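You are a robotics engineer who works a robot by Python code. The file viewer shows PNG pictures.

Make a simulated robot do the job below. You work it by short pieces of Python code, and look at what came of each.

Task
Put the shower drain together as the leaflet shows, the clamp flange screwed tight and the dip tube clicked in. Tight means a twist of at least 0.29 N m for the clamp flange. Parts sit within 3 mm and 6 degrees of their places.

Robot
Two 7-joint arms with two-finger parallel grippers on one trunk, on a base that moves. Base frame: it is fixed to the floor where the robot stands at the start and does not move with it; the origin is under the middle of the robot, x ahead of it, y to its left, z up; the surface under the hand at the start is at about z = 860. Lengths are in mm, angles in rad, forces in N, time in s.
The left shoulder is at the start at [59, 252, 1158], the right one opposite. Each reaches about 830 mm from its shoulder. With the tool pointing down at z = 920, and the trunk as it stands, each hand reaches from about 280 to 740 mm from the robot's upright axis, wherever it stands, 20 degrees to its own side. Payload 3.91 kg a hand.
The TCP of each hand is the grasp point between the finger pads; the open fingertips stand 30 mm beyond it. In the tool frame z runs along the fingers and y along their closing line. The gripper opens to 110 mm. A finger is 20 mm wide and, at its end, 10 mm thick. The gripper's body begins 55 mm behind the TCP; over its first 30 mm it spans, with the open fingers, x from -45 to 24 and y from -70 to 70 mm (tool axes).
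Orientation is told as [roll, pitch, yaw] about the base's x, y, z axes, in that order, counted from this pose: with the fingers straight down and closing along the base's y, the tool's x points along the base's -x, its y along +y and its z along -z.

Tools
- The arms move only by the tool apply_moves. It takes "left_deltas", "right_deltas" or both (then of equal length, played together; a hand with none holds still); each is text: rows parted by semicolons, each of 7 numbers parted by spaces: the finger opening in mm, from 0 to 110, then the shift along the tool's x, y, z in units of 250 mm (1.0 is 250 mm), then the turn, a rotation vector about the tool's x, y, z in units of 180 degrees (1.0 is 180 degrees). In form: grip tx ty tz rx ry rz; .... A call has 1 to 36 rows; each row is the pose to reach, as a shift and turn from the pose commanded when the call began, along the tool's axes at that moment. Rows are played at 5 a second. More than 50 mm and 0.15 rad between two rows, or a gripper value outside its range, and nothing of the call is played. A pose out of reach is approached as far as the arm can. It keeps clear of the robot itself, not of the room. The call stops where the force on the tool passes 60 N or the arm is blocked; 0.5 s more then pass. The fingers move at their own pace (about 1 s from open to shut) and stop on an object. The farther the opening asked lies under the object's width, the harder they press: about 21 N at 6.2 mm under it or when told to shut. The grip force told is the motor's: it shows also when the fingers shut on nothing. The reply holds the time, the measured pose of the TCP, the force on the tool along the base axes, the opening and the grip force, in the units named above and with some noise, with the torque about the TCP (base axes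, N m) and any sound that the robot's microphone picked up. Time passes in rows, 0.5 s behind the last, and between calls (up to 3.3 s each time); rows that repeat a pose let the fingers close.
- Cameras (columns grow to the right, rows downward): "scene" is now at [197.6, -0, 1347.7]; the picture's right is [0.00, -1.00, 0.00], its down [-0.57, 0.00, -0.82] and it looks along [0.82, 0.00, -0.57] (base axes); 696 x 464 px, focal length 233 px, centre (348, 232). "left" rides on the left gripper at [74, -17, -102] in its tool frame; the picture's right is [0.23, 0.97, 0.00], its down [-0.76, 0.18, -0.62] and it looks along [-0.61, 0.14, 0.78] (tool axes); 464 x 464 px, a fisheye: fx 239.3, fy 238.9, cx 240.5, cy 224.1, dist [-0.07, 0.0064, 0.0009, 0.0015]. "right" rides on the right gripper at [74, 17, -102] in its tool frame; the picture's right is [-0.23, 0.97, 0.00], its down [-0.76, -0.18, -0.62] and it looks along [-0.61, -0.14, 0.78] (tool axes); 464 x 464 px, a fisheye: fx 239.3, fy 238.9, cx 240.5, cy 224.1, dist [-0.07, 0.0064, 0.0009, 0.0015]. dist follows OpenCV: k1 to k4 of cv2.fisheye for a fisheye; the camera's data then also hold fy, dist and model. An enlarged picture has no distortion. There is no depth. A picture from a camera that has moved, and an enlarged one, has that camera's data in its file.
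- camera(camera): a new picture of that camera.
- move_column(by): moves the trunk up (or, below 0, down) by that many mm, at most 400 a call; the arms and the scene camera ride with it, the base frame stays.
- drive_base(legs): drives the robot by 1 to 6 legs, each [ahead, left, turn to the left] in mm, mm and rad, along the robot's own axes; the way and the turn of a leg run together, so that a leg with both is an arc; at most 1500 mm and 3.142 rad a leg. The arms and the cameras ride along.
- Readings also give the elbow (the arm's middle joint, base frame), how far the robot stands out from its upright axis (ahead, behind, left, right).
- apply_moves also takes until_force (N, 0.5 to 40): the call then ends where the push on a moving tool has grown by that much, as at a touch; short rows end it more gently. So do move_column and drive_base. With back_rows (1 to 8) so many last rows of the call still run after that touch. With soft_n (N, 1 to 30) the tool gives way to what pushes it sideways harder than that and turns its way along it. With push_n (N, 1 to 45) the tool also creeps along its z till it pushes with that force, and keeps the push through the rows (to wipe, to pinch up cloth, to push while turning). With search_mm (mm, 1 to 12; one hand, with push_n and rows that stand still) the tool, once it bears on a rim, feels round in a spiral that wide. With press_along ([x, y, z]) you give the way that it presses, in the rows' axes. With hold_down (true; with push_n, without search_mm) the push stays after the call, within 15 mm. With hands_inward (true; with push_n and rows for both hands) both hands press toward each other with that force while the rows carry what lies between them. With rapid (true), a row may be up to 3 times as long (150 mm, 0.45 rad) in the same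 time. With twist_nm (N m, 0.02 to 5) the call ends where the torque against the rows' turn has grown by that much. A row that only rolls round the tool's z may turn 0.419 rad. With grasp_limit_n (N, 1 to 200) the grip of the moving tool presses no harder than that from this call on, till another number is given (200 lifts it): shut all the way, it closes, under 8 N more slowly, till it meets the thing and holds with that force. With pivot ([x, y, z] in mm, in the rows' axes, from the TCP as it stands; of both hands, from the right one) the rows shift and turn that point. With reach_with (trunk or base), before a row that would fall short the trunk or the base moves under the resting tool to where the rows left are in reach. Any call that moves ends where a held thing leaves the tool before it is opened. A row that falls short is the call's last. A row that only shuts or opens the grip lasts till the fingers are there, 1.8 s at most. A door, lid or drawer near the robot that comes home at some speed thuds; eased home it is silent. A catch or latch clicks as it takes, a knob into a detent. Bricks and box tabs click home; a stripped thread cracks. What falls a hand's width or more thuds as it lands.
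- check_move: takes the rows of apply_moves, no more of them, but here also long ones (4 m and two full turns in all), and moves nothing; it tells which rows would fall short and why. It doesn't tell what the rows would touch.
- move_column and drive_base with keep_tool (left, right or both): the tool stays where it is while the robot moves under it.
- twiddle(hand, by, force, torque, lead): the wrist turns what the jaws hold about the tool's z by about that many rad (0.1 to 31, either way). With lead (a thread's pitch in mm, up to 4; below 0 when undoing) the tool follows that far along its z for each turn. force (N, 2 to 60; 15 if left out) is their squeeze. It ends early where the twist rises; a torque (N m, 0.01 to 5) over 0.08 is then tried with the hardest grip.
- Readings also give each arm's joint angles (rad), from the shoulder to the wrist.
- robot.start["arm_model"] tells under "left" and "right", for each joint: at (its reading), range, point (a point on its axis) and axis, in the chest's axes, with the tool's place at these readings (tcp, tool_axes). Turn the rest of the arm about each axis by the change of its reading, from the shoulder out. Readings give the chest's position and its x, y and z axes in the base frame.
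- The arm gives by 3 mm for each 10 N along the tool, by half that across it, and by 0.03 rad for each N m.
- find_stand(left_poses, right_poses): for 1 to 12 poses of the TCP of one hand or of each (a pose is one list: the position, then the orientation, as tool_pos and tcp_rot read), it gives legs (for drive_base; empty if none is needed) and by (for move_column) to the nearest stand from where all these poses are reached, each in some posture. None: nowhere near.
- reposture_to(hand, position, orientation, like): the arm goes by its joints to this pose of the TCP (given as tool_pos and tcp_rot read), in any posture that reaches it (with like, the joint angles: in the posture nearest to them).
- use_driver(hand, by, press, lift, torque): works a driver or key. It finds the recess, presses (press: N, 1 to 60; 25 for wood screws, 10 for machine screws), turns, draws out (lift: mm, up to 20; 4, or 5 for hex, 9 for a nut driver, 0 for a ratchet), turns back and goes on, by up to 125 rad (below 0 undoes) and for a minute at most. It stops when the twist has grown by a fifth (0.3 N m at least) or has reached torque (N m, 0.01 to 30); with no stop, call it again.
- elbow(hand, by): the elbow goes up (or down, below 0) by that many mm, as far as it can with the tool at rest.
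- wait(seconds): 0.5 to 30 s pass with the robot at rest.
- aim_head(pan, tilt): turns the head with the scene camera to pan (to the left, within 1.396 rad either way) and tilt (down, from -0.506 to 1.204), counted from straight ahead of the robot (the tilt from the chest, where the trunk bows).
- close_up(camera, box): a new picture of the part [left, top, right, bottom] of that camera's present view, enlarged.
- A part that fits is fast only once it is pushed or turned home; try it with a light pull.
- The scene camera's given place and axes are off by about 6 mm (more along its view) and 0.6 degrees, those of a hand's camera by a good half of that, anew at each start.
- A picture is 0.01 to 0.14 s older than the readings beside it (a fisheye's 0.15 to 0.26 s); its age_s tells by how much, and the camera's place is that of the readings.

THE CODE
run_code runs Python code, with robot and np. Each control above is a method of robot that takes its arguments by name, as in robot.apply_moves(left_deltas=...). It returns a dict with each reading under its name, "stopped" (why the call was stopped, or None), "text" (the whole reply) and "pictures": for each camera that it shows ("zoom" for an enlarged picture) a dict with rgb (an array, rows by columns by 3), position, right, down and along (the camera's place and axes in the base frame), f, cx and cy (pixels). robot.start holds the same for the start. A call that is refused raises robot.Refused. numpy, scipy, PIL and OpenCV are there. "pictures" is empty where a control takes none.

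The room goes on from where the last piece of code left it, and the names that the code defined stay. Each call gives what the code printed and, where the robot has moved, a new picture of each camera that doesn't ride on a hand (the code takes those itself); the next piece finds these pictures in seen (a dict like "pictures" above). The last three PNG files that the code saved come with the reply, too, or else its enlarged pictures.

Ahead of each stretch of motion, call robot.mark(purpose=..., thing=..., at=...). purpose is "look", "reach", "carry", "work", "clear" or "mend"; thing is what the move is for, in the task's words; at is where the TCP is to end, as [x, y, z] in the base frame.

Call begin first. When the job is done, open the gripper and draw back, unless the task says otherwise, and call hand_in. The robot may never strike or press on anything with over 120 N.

Request:
begin()

```text
The code runs in /workdir/runs/start0.
time: 0.0
left_tool_pos: [293.7, 59.0, 1212.1]
left_tcp_rot: [-0.002, 0.0, 0.002]
left_force: [0.0, 0.0, -0.4]
left_moment: [0.0, -0.02, -0.02]
left_finger_gap: 110.0
left_grip_force: 0.1
left_joint angles: [2.428, 0.365, -1.166, 2.023, 2.197, -1.848, 1.834]
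left_elbow: [345.1, 345.8, 1302.7]
right_tool_pos: [231.1, -464.3, 1203.7]
right_tcp_rot: [-0.002, -0.001, 0.0]
right_force: [-0.1, 0.3, 0.9]
right_moment: [0.02, -0.02, -0.02]
right_finger_gap: 109.9
right_grip_force: 0.0
right_joint angles: [2.34, -0.206, 1.002, 2.136, 0.92, 1.878, 1.007]
right_elbow: [365.4, -210.3, 1284.3]
trunk travel left (down, up): [-419.0, 95.0]
robot x, y, heading: [3.4, 0.8, -0.002]
stands out: [444.0, 283.0, 413.0, 534.0]
chest position: [40.9, 0.1, 1166.1]
chest axes: [[0.9083, 0.0, -0.4184], [0.0, 1.0, 0.0], [0.4184, 0.0, 0.9083]]
head pan, tilt: [0.0, 0.602]
at 0 s; pictures: scene
```

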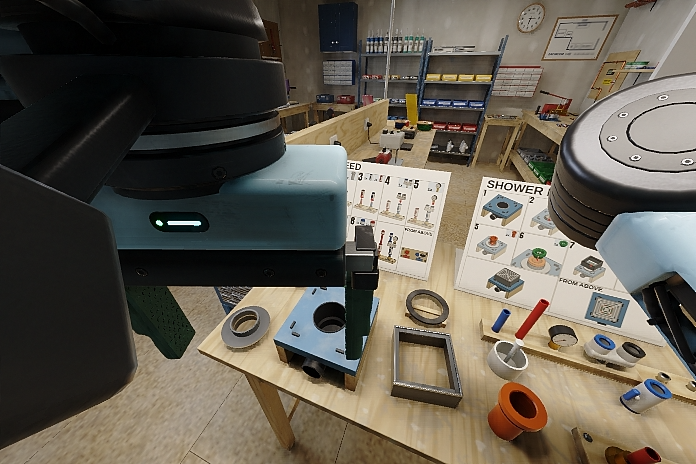

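```python
from PIL import Image
print(robot.start.keys())
print(robot.start['arm_model'])
print({k:v for k,v in robot.start['pictures']['scene'].items() if k!='rgb'})
r=robot.close_up(camera='scene', box=[450,170,680,340])
print(r['text'])
Image.fromarray(r['pictures']['zoom']['rgb']).save('a.png')
for c in ['left','right']:
    r=robot.camera(camera=c)
    Image.fromarray(r['pictures'][c]['rgb']).save(c+'.png')
    print({k:v for k,v in r['pictures'][c].items() if k!='rgb'})
```

```text
dict_keys(['stopped', 'text', 'time', 'left_tool_pos', 'left_tcp_rot', 'left_force', 'left_moment', 'left_finger_gap', 'left_grip_force', 'left_joint angles', 'left_elbow', 'right_tool_pos', 'right_tcp_rot', 'right_force', 'right_moment', 'right_finger_gap', 'right_grip_force', 'right_joint angles', 'right_elbow', 'trunk travel left (down, up)', 'robot x, y, heading', 'stands out', 'chest position', 'chest axes', 'head pan, tilt', 'pictures', 'arm_model'])
{'left': {'at': [2.42863, 0.3653, -1.16536, 2.02319, 2.19685, -1.849, 1.83469], 'range': [[-1.15192, 2.96706], [-0.40143, 2.56563], [-2.56563, 2.56563], [0.03491, 2.51327], [-2.86234, 2.86234], [-2.00713, 2.00713], [-3.00197, 3.00197]], 'point': [[20.0, 182.0, 0.0], [20.0, 252.0, 0.0], [81.0, 287.7, 70.5], [220.8, 345.1, 250.3], [202.6, 252.3, 290.4], [131.1, 58.4, 321.0], [154.1, 58.3, 271.1]], 'axis': [[0.0, -1.0, 0.0], [-0.7564, 0.0, 0.6541], [-0.611, -0.3572, -0.7065], [0.7872, -0.3684, -0.4946], [0.3422, 0.9281, -0.1466], [-0.877, 0.2595, -0.4044], [-0.4184, 0.0017, 0.9083]], 'slides': [False, False, False, False, False, False, False], 'tcp': [210.6, 58.1, 148.5], 'tool_axes': [[-0.9083, -0.0014, -0.4184], [-0.0005, 1.0, -0.0022], [0.4184, -0.0017, -0.9083]]}, 'right': {'at': [2.34136, -0.20665, 1.00234, 2.13698, 0.92014, 1.87728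, 1.00758], 'range': [[-1.15192, 2.96706], [-0.40143, 2.56563], [-2.56563, 2.56563], [0.03491, 2.51327], [-2.86234, 2.86234], [-2.00713, 2.00713], [-3.00197, 3.00197]], 'point': [[20.0, -182.0, 0.0], [20.0, -252.0, 0.0], [90.1, -231.5, 68.1], [246.2, -208.4, 242.1], [202.1, -295.8, 273.6], [79.2, -464.2, 286.6], [102.2, -464.2, 236.6]], 'axis': [[0.0, -1.0, 0.0], [0.6965, 0.0, -0.7176], [0.7023, 0.2053, 0.6817], [0.6662, -0.5269, -0.5277], [-0.5884, -0.8062, 0.0621], [0.7681, -0.5333, 0.3544], [0.4183, -0.0011, -0.9083]], 'slides': [False, False, False, False, False, False, False], 'tcp': [158.7, -464.4, 114.0], 'tool_axes': [[-0.9083, -0.0007, -0.4183], [-0.0002, 1.0, -0.0013], [0.4183, -0.0011, -0.9083]]}}
{'position': array([ 197.6,   -0. , 1347.7]), 'right': array([ 0., -1.,  0.]), 'down': array([-0.5671,  0.    , -0.8237]), 'along': array([ 0.8237,  0.    , -0.5671]), 'f': 233.2, 'cx': 348.0, 'cy': 232.0, 'age_s': 0.03}
2.73 times; it has an f, cx and cy of its own
{'position': array([ 221.1,   41.3, 1314.1]), 'right': array([-0.2286,  0.9735, -0.003 ]), 'down': array([0.7611, 0.1806, 0.6231]), 'along': array([ 0.6071,  0.1402, -0.7822]), 'f': 239.3, 'cx': 240.5, 'cy': 224.1, 'fy': 238.9, 'dist': array([-0.07  ,  0.0064,  0.0009,  0.0015]), 'model': 'fisheye', 'age_s': 0.194}
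{'position': array([ 156.9, -447.1, 1305.1]), 'right': array([ 0.226 ,  0.9741, -0.002 ]), 'down': array([ 0.7622, -0.1755,  0.6231]), 'along': array([ 0.6067, -0.1423, -0.7821]), 'f': 239.3, 'cx': 240.5, 'cy': 224.1, 'fy': 238.9, 'dist': array([-0.07  ,  0.0064,  0.0009,  0.0015]), 'model': 'fisheye', 'age_s': 0.201}
at 0 s; pictures: a.png, left.png, right.png
```

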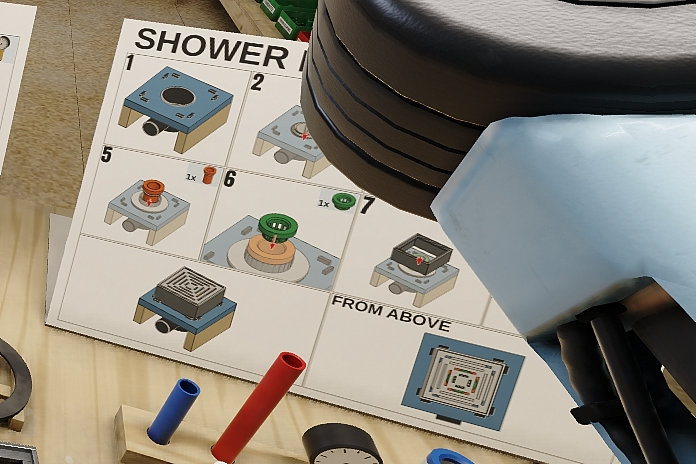

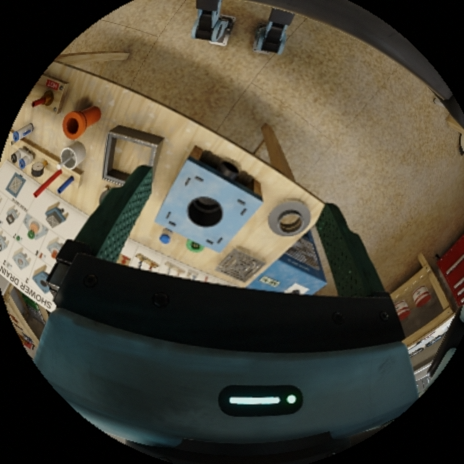

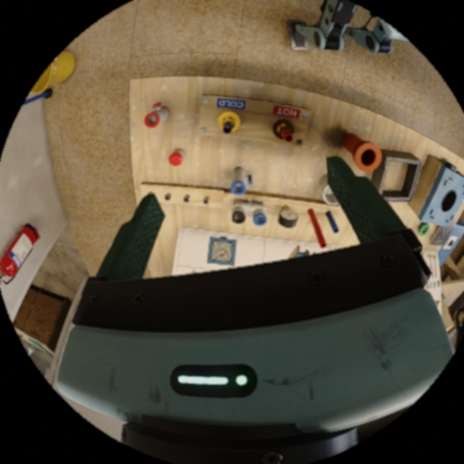

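```python
def zoom(cam, box, name, rot=0):
    r=robot.close_up(camera=cam, box=box)
    p=r['pictures']['zoom']
    im=Image.fromarray(p['rgb'])
    if rot: im=im.rotate(rot, expand=True)
    im.save(name)
    print(r['text'], p['rgb'].shape)
    return p
p1=zoom('left',[0,170,130,320],'a.png',180)
p2=zoom('left',[140,140,330,300],'b.png',180)
p3=zoom('scene',[200,260,560,464],'c.png')
```

```text
0.75 times; it has an f, cx and cy of its own (464, 464, 3)
2.15 times; it has an f, cx and cy of its own (464, 464, 3)
1.93 times; it has an f, cx and cy of its own (464, 696, 3)
at 0 s; pictures: a.png, b.png, c.png
```

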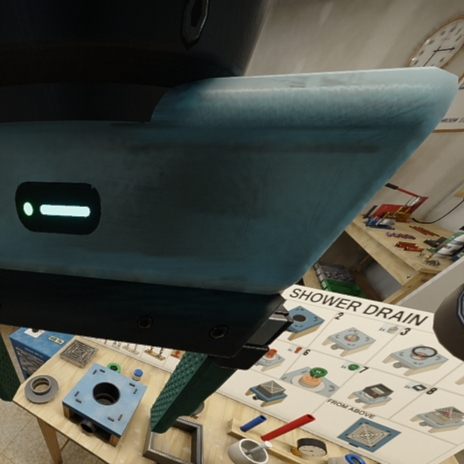

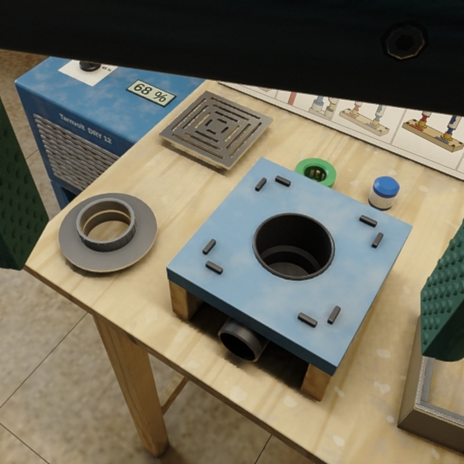

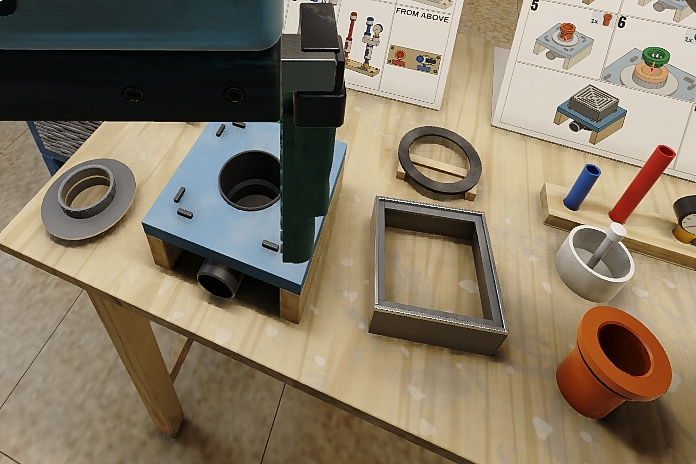

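```python
p1=zoom('left',[10,235,50,285],'a.png',180)
p2=zoom('left',[0,200,40,250],'b.png',180)
p3=zoom('left',[30,215,70,275],'c.png',180)
```

```text
2.94 times; it has an f, cx and cy of its own (464, 464, 3)
2.87 times; it has an f, cx and cy of its own (464, 464, 3)
4.07 times; it has an f, cx and cy of its own (464, 464, 3)
at 0 s; pictures: a.png, b.png, c.png
```

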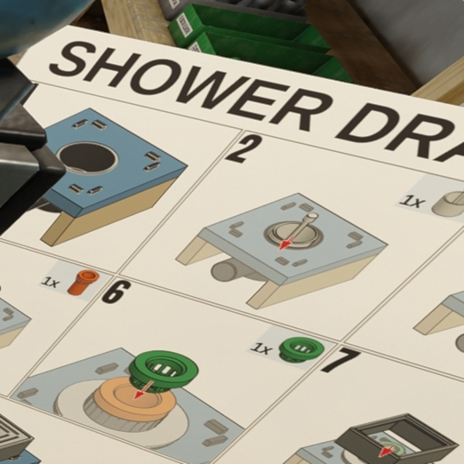

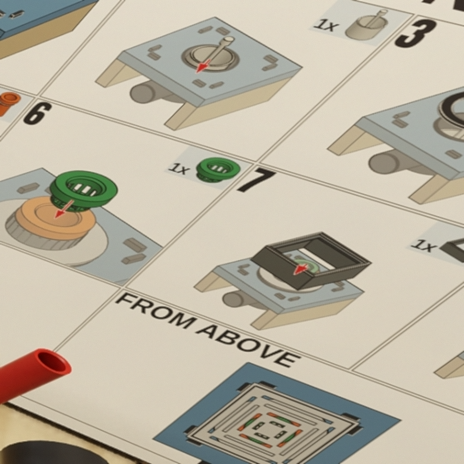

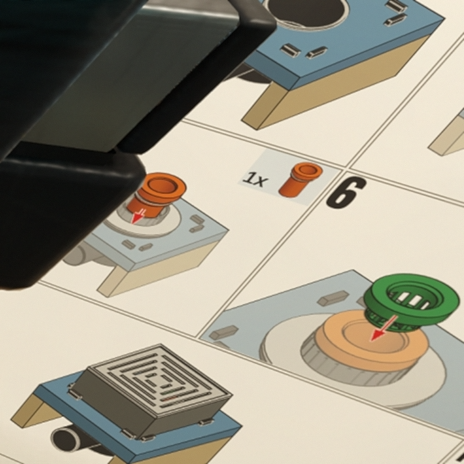

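```python
for i,b in enumerate([[-15,205,15,240],[-20,185,10,215],[0,160,30,200]]):
    try:
        zoom('left',b,'abc'[i]+'.png',180)
    except Exception as e: print(e)
```

```text
-15 is not a number from 0 to 464
-20 is not a number from 0 to 464
0.97 times; it has an f, cx and cy of its own (464, 464, 3)
at 0 s; pictures: c.png
```

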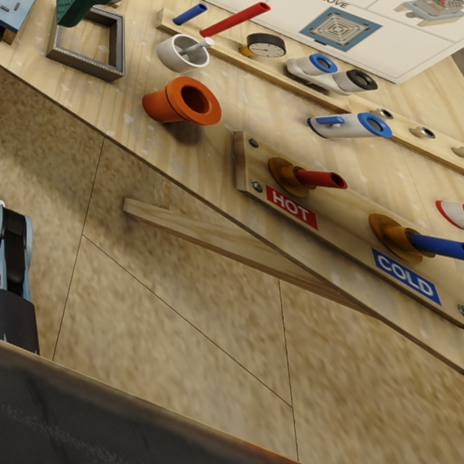

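```python
for i,b in enumerate([[0,225,16,260],[0,205,12,240],[0,240,20,275]]):
    try:
        p=zoom('left',b,'abc'[i]+'.png',180)
        print({k:v for k,v in p.items() if k!='rgb'})
    except Exception as e: print(e)
```

```text
5.49 times; it has an f, cx and cy of its own (464, 464, 3)
{'position': array([ 221.1,   41.3, 1314.1]), 'right': array([-0.2286,  0.9735, -0.003 ]), 'down': array([0.7611, 0.1806, 0.6231]), 'along': array([ 0.6071,  0.1402, -0.7822]), 'f': 1313.9, 'cx': 2506.6, 'cy': 40.4, 'age_s': 0.194}
7.09 times; it has an f, cx and cy of its own (464, 464, 3)
{'position': array([ 221.1,   41.3, 1314.1]), 'right': array([-0.2286,  0.9735, -0.003 ]), 'down': array([0.7611, 0.1806, 0.6231]), 'along': array([ 0.6071,  0.1402, -0.7822]), 'f': 1697.7, 'cx': 3205.3, 'cy': 253.1, 'age_s': 0.194}
4.25 times; it has an f, cx and cy of its own (464, 464, 3)
{'position': array([ 221.1,   41.3, 1314.1]), 'right': array([-0.2286,  0.9735, -0.003 ]), 'down': array([0.7611, 0.1806, 0.6231]), 'along': array([ 0.6071,  0.1402, -0.7822]), 'f': 1016.9, 'cx': 1983.2, 'cy': -33.3, 'age_s': 0.194}
at 0 s; pictures: a.png, b.png, c.png
```

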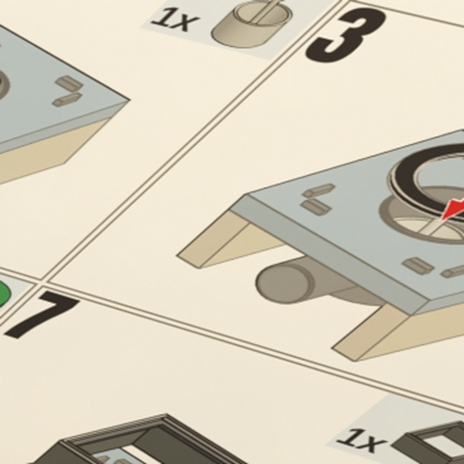

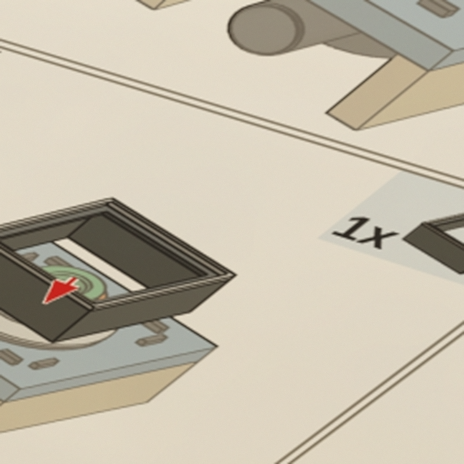

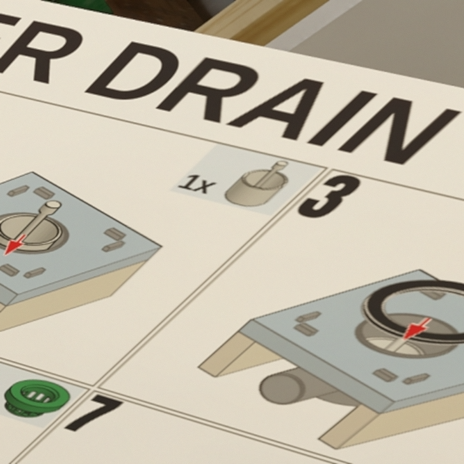

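```python
import cv2
from scipy.spatial.transform import Rotation as Rot
from scipy.optimize import least_squares
np.set_printoptions(precision=3, suppress=True)
def ray(p,u,v):
    if p.get('model')=='fisheye':
        K=np.array([[p['f'],0,p['cx']],[0,p['fy'],p['cy']],[0,0,1.]])
        xy=cv2.fisheye.undistortPoints(np.array([[[u,v]]],float),K,np.array(p['dist'],float))[0,0]
    else:
        xy=[(u-p['cx'])/p['f'],(v-p['cy'])/p.get('fy',p['f'])]
    d=np.array(p['right'])*xy[0]+np.array(p['down'])*xy[1]+np.array(p['along'])
    return np.array(p['position'],float), d/np.linalg.norm(d)
def hit(p,u,v,z):
    o,d=ray(p,u,v); return o+d*(z-o[2])/d[2]
def proj(p,P):
    P=np.atleast_2d(np.array(P,float))-np.array(p['position'])
    c=np.stack([P@np.array(p['right']),P@np.array(p['down']),P@np.array(p['along'])],1)
    if p.get('model')=='fisheye':
        r=np.hypot(c[:,0],c[:,1]); th=np.arctan2(r,c[:,2]); k=p['dist']
        td=th*(1+k[0]*th**2+k[1]*th**4+k[2]*th**6+k[3]*th**8)
        return np.stack([p['cx']+p['f']*td*c[:,0]/r, p['cy']+p['fy']*td*c[:,1]/r],1)
    return np.stack([p['cx']+p['f']*c[:,0]/c[:,2], p['cy']+p.get('fy',p['f'])*c[:,1]/c[:,2]],1)
def tri(*obs):
    A=np.zeros((3,3));b=np.zeros(3);R=[]
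    for p,u,v in obs:
        o,d=ray(p,u,v);M=np.eye(3)-np.outer(d,d);A+=M;b+=M@o;R.append((o,M))
    X=np.linalg.solve(A,b)
    return X,[round(float(np.linalg.norm(M@(X-o))),1) for o,M in R]
def zoom(cam, box, name, rot=0, scale=1):
    r=robot.close_up(camera=cam, box=[float(x) for x in box])
    p=r['pictures']['zoom']
    im=Image.fromarray(p['rgb'])
    if rot: im=im.rotate(rot, expand=True)
    if scale!=1: im=im.resize((int(im.width*scale),int(im.height*scale)),Image.LANCZOS)
    im.save(name)
    return p
s1=zoom('scene',[210,280,390,400],'a.png')
s2=zoom('scene',[375,280,570,410],'b.png')
s3=zoom('scene',[440,330,620,450],'c.png')
```

```text
at 0 s; pictures: a.png, b.png, c.png
```

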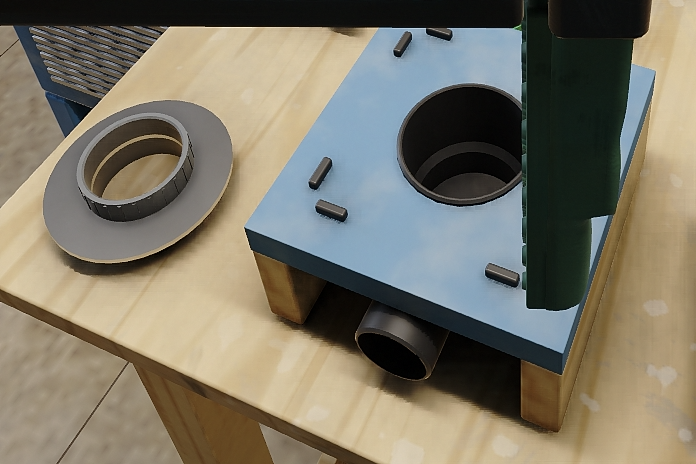

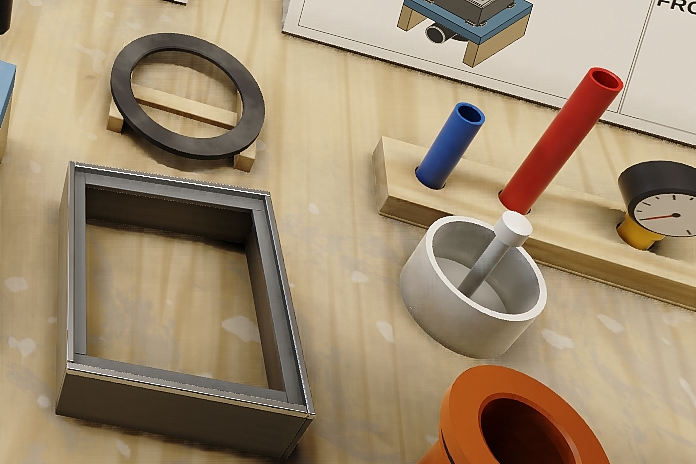

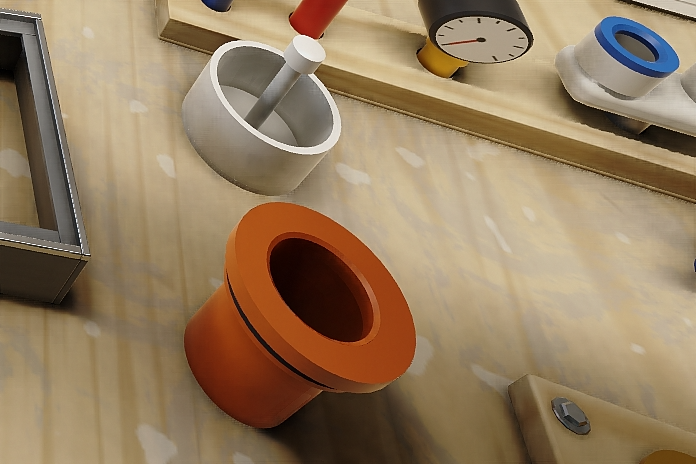

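```python
l1=zoom('left',[150,140,270,260],'a.png')
l2=zoom('left',[210,180,320,290],'b.png')
r1=zoom('right',[320,125,430,235],'c.png')
```

```text
at 0 s; pictures: a.png, b.png, c.png
```

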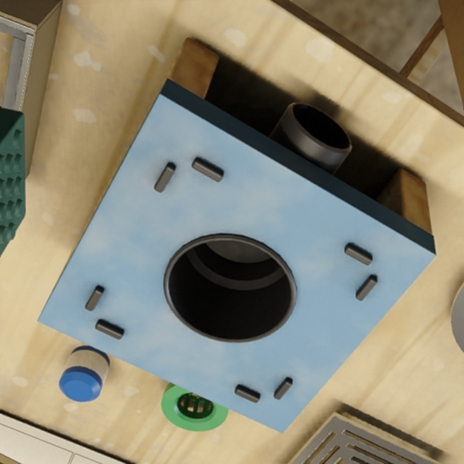

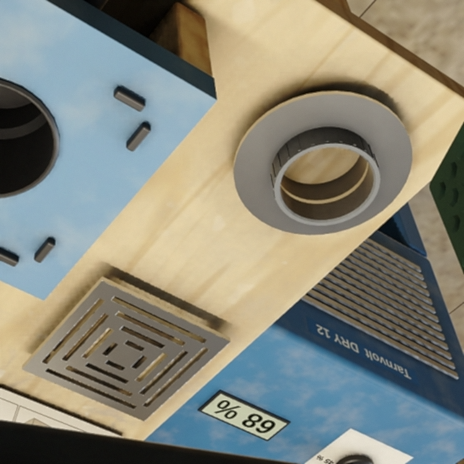

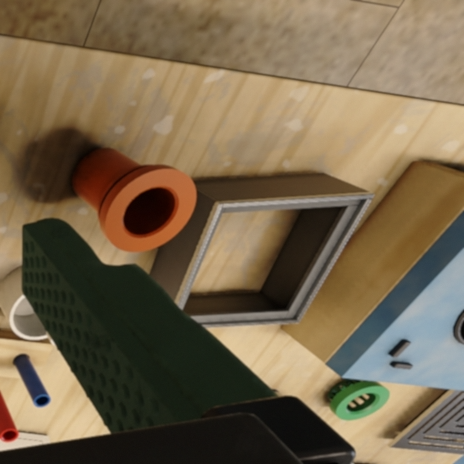

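```python
print('frame NR',tri((s2,314,415),(r1,216,202)))
print('frame NL',tri((s2,67,370),(r1,373,194)))
print('frame FL',tri((s2,68,162),(r1,298,323)))
print('frame NL bottom',tri((s2,55,413),(r1,326,172)))
print('tube top',tri((s3,323,289),(r1,151,209)))
print('base FR top',tri((s1,655,70),(r1,340,374)), tri((s1,655,70),(l1,37,322),(r1,340,374)))
print('base NR top',tri((s1,564,355),(l1,161,94)))
print('base NL top',tri((s1,245,228),(l1,436,254)))
print('sieve', tri((l1,195,405),(r1,360,401)))
r2=zoom('right',[405,150,464,240],'a.png')
r3=zoom('right',[340,130,390,180],'b.png')
l3=zoom('left',[50,90,170,210],'c.png')
```

```text
frame NR (array([ 359.124, -187.63 ,  911.087]), [0.0, 0.0])
frame NL (array([377.486, -77.491, 912.814]), [0.4, 0.4])
frame FL (array([486.839, -95.665, 913.778]), [0.5, 0.5])
frame NL bottom (array([376.759, -76.599, 865.112]), [0.2, 0.2])
tube top (array([ 334.501, -254.809,  949.264]), [0.2, 0.2])
base FR top (array([531.02 , -67.751, 942.267]), [1.8, 1.8]) (array([534.534, -67.212, 944.011]), [2.2, 7.5, 5.5])
base NR top (array([390.369, -12.754, 937.395]), [5.2, 5.2])
base NL top (array([429.803, 130.672, 966.562]), [4.2, 4.2])
sieve (array([635.393,  24.317, 888.857]), [5.7, 5.7])
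at 0 s; pictures: a.png, b.png, c.png
```

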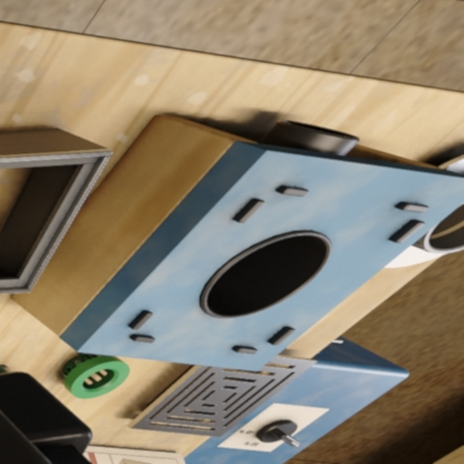

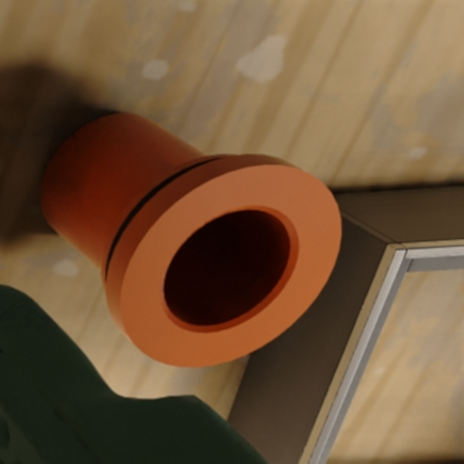

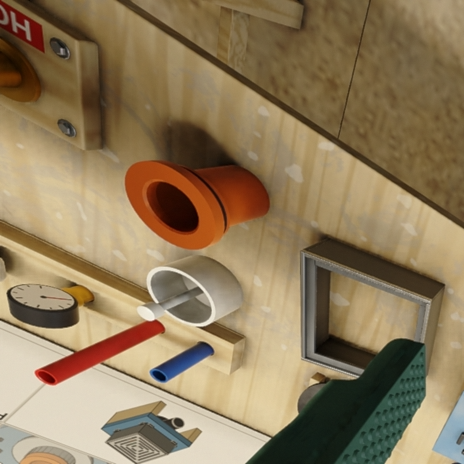

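```python
from scipy import ndimage as ndi
from PIL import ImageDraw
CAL={'scene':np.zeros(6),'left':np.zeros(6),'right':np.zeros(6)}
def corr(p,cal=None):
    c=(cal or CAL)[p['cam']]
    Rc=np.stack([p['right'],p['down'],p['along']],1).astype(float)
    U,_,Vt=np.linalg.svd(Rc);Rc=U@Vt
    q=dict(p); q['position']=np.array(p['position'])+Rc@c[:3]
    Rn=Rc@Rot.from_rotvec(c[3:]).as_matrix()
    q['right'],q['down'],q['along']=Rn[:,0],Rn[:,1],Rn[:,2]
    return q
for p in (s1,s2,s3): p['cam']='scene'
for p in (l1,l2,l3): p['cam']='left'
for p in (r1,r2,r3): p['cam']='right'
def shot(cam,name=None):
    p=robot.camera(camera=cam)['pictures'][cam]; p['cam']=cam
    if name: Image.fromarray(p['rgb']).save(name)
    return p
def zoom(cam, box, name=None, rot=0, scale=1):
    r=robot.close_up(camera=cam, box=[float(x) for x in box])
    p=r['pictures']['zoom']; p['cam']=cam
    if name:
        im=Image.fromarray(p['rgb'])
        if rot: im=im.rotate(rot, expand=True)
        if scale!=1: im=im.resize((int(im.width*scale),int(im.height*scale)),Image.LANCZOS)
        im.save(name)
    return p
def look(cam,P,rad,name=None,scale=1):
    p=shot(cam); P=np.array(P,float)
    d=P-p['position']; d/=np.linalg.norm(d)
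    a=np.cross(d,p['down']);a/=np.linalg.norm(a);b=np.cross(d,a)
    t=np.linspace(0,2*np.pi,24)
    uv=proj(corr(p),P+rad*(np.outer(np.cos(t),a)+np.outer(np.sin(t),b)))
    H,W=p['rgb'].shape[:2]
    box=[max(0,uv[:,0].min()),max(0,uv[:,1].min()),min(W,uv[:,0].max()),min(H,uv[:,1].max())]
    return zoom(cam,box,name,scale=scale)
def circ(c,t):
    return np.stack([c[0]+c[3]*np.cos(t),c[1]+c[3]*np.sin(t),np.full_like(t,c[2])],1)
def overlay(p,name,circles=(),pts=(),lines=(),uv=(),scale=2):
    q=corr(p)
    im=Image.fromarray(p['rgb']).resize((p['rgb'].shape[1]*scale,p['rgb'].shape[0]*scale),Image.LANCZOS);d=ImageDraw.Draw(im)
    cols=['red','lime','yellow','cyan','magenta','blue']
    for i,c in enumerate(circles):
        for u,v in proj(q,circ(c,np.linspace(0,2*np.pi,90)))*scale: d.ellipse([u-1,v-1,u+1,v+1],fill=cols[i%6])
    for P in pts:
        u,v=proj(q,P)[0]*scale; d.line([u-6,v,u+6,v],fill='red');d.line([u,v-6,u,v+6],fill='red')
    for i,L in enumerate(lines):
        w=proj(q,L)*scale; d.line([tuple(x) for x in w],fill=cols[i%6])
    for u,v in uv:
        u*=scale;v*=scale;d.ellipse([u-1.5,v-1.5,u+1.5,v+1.5],fill='magenta')
    im.save(name)
print(tri((s3,309,48),(l3,146,313)), hit(s3,309,48,935), hit(s3,275,96,900))
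sc=look('scene',[430,-272,900],55,'a.png',2)
sg=look('scene',hit(s2,187,93,885),55,'b.png',2)
rc=look('right',[430,-272,900],65,'c.png',2)
```

```text
(array([ 438.381, -312.568,  943.432]), [5.4, 5.4]) [ 437.061 -317.831  935.   ] [ 432.49 -312.82  900.  ]
at 0 s; pictures: a.png, b.png, c.png
```

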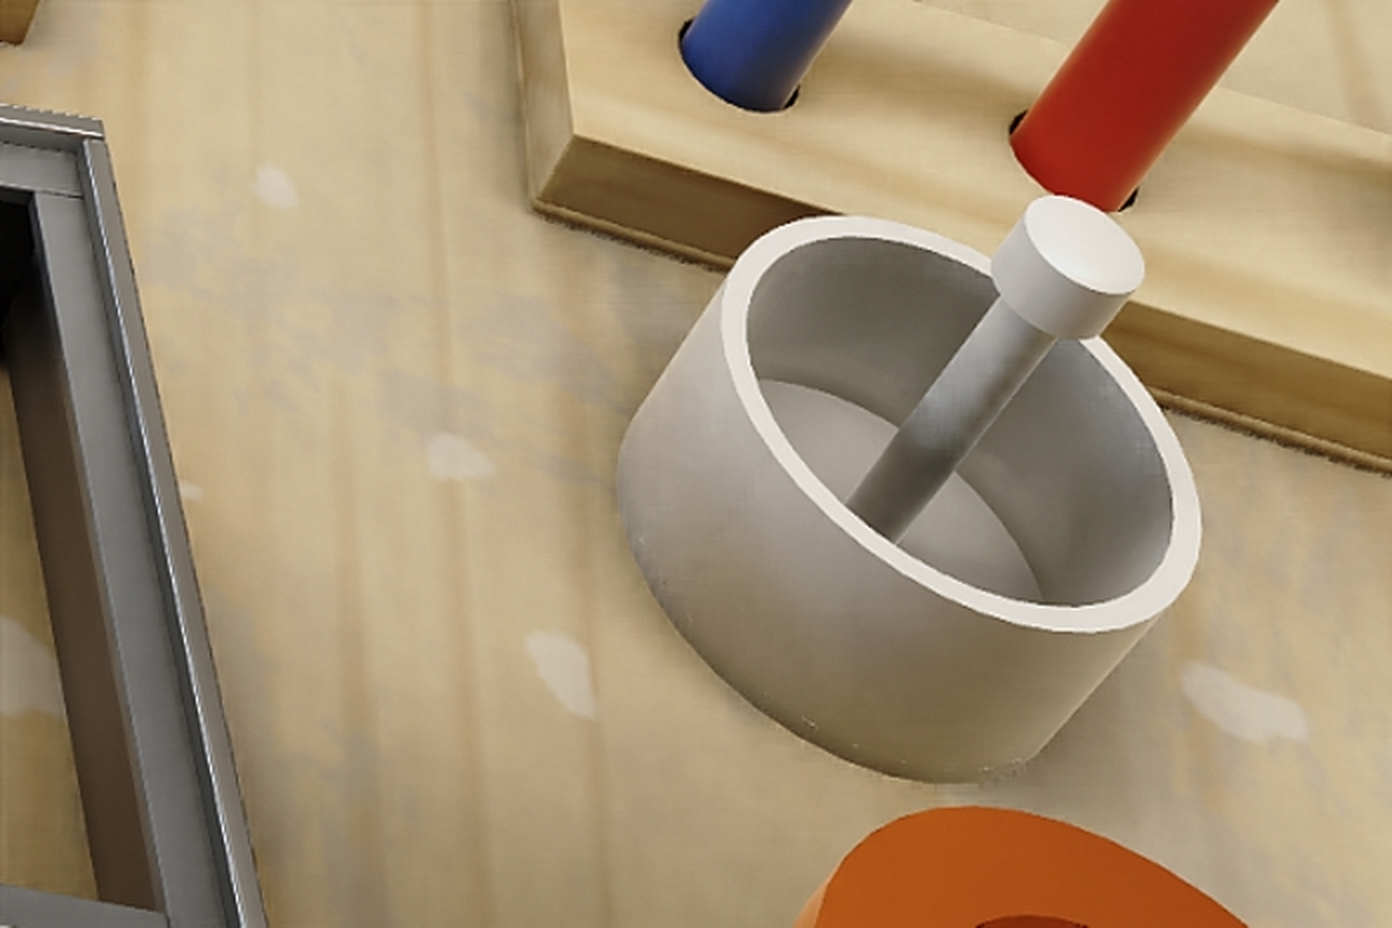

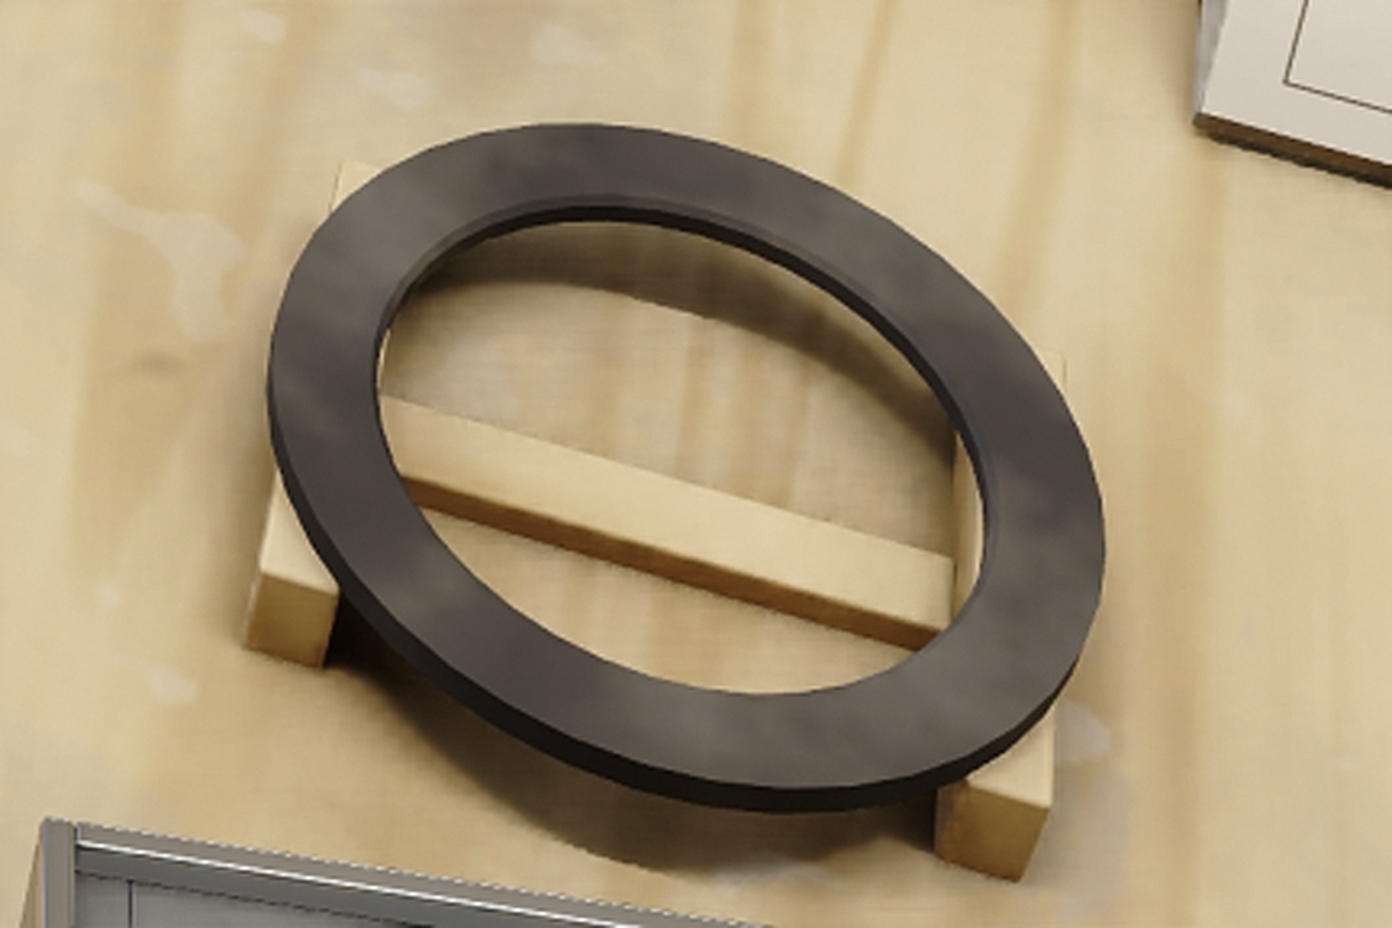

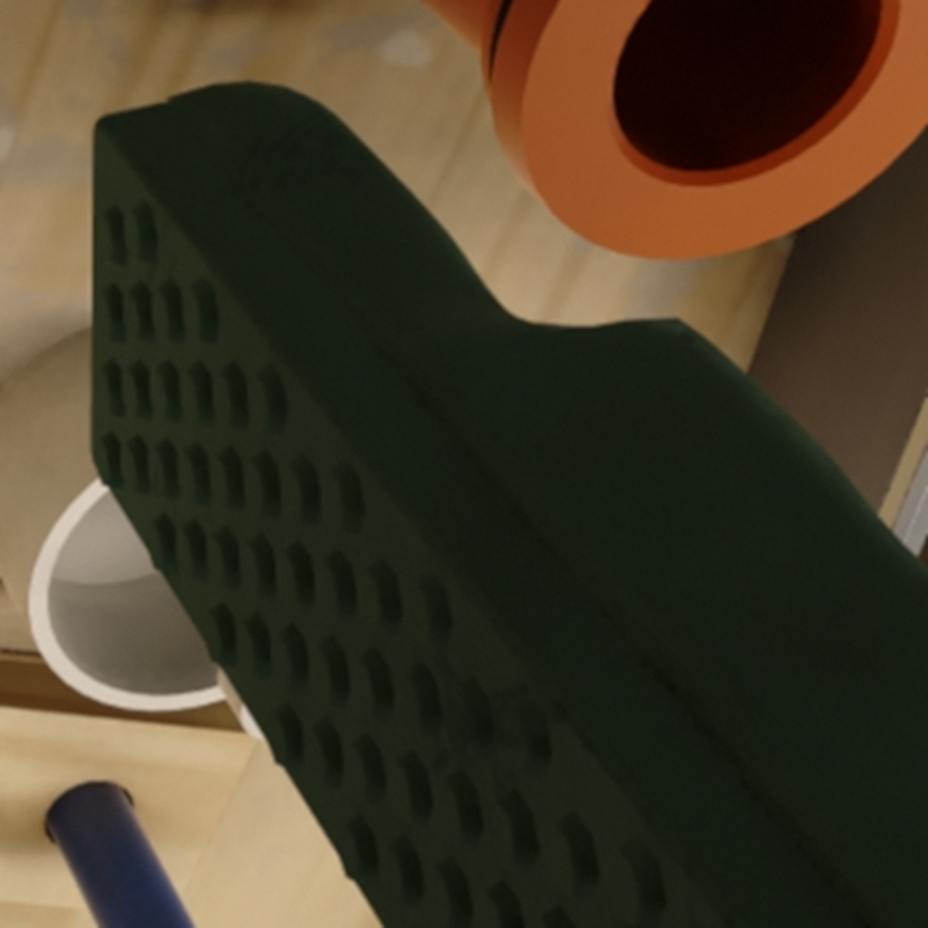

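```python
def fitc(p,uv,z,s=1):
    q=corr(p);P=np.array([hit(q,u/s,v/s,z) for u,v in uv])
    A=np.c_[2*P[:,0],2*P[:,1],np.ones(len(P))];x=np.linalg.lstsq(A,(P[:,:2]**2).sum(1),rcond=None)[0]
    r=np.sqrt(x[2]+x[0]**2+x[1]**2)
    return np.array([x[0],x[1],z,r]), round(float(np.std(np.hypot(P[:,0]-x[0],P[:,1]-x[1]))),2)
rim=[(721,315),(760,238),(845,215),(940,236),(1150,390),(1201,520),(1160,610),(1075,633),(930,582),(800,478)]
bot=[(617,480),(650,585),(720,675),(830,752),(950,783),(1020,768)]
kn=[(1024,225),(1060,195),(1120,222),(1145,268),(1112,294),(1050,268)]
for z in (860,863,866): print('bot',fitc(sc,bot,z,2))
for z in (895,900,905): print('rim',fitc(sc,rim,z,2))
for z in (935,940,945): print('knob',fitc(sc,kn,z,2))
go=[(272,370),(330,215),(450,146),(590,123),(780,165),(950,265),(1060,385),(1104,530),(1060,685),(950,765),(820,789),(600,742),(420,630),(310,500)]
gi=[(377,370),(450,250),(600,207),(780,255),(930,385),(986,530),(930,645),(770,694),(560,640),(420,505)]
for z in (880,885): print('gasket',fitc(sg,go,z,2),fitc(sg,gi,z,2))
print('red top',tri((s2,604,79),(l3,48,377)), 'blue', tri((s2,469,113),(rc,0,0)) if 0 else tri((s2,469,113),(r1,42,400)), tri((s2,604,79),(r1,8,435)))
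sd=look('scene',[485,35,930],50,'a.png',2)
ld=look('left',[485,35,930],55,'b.png',2)
sf=look('scene',hit(s1,136,180,885),58,'c.png',2)
```

```text
bot (array([ 432.442, -311.557,  860.   ,   28.277]), 0.05)
bot (array([ 430.997, -309.641,  863.   ,   28.103]), 0.05)
bot (array([ 429.553, -307.724,  866.   ,   27.929]), 0.05)
rim (array([ 436.142, -316.752,  895.   ,   28.373]), 0.34)
rim (array([ 433.508, -313.253,  900.   ,   28.059]), 0.33)
rim (array([ 430.873, -309.755,  905.   ,   27.746]), 0.33)
knob (array([ 437.014, -317.943,  935.   ,    6.936]), 0.19)
knob (array([ 434.114, -314.091,  940.   ,    6.852]), 0.19)
knob (array([ 431.213, -310.239,  945.   ,    6.768]), 0.19)
gasket (array([ 563.674, -193.014,  880.   ,   50.117]), 0.43) (array([ 562.43 , -191.804,  880.   ,   36.561]), 0.5)
gasket (array([ 559.76 , -190.95 ,  885.   ,   49.582]), 0.42) (array([ 558.53 , -189.753,  885.   ,   36.17 ]), 0.5)
red top (array([ 488.866, -368.252,  992.806]), [5.4, 5.4]) blue (array([ 495.481, -320.762,  947.433]), [0.5, 0.5]) (array([ 480.543, -363.652,  996.379]), [1.0, 1.0])
at 0 s; pictures: a.png, b.png, c.png
```

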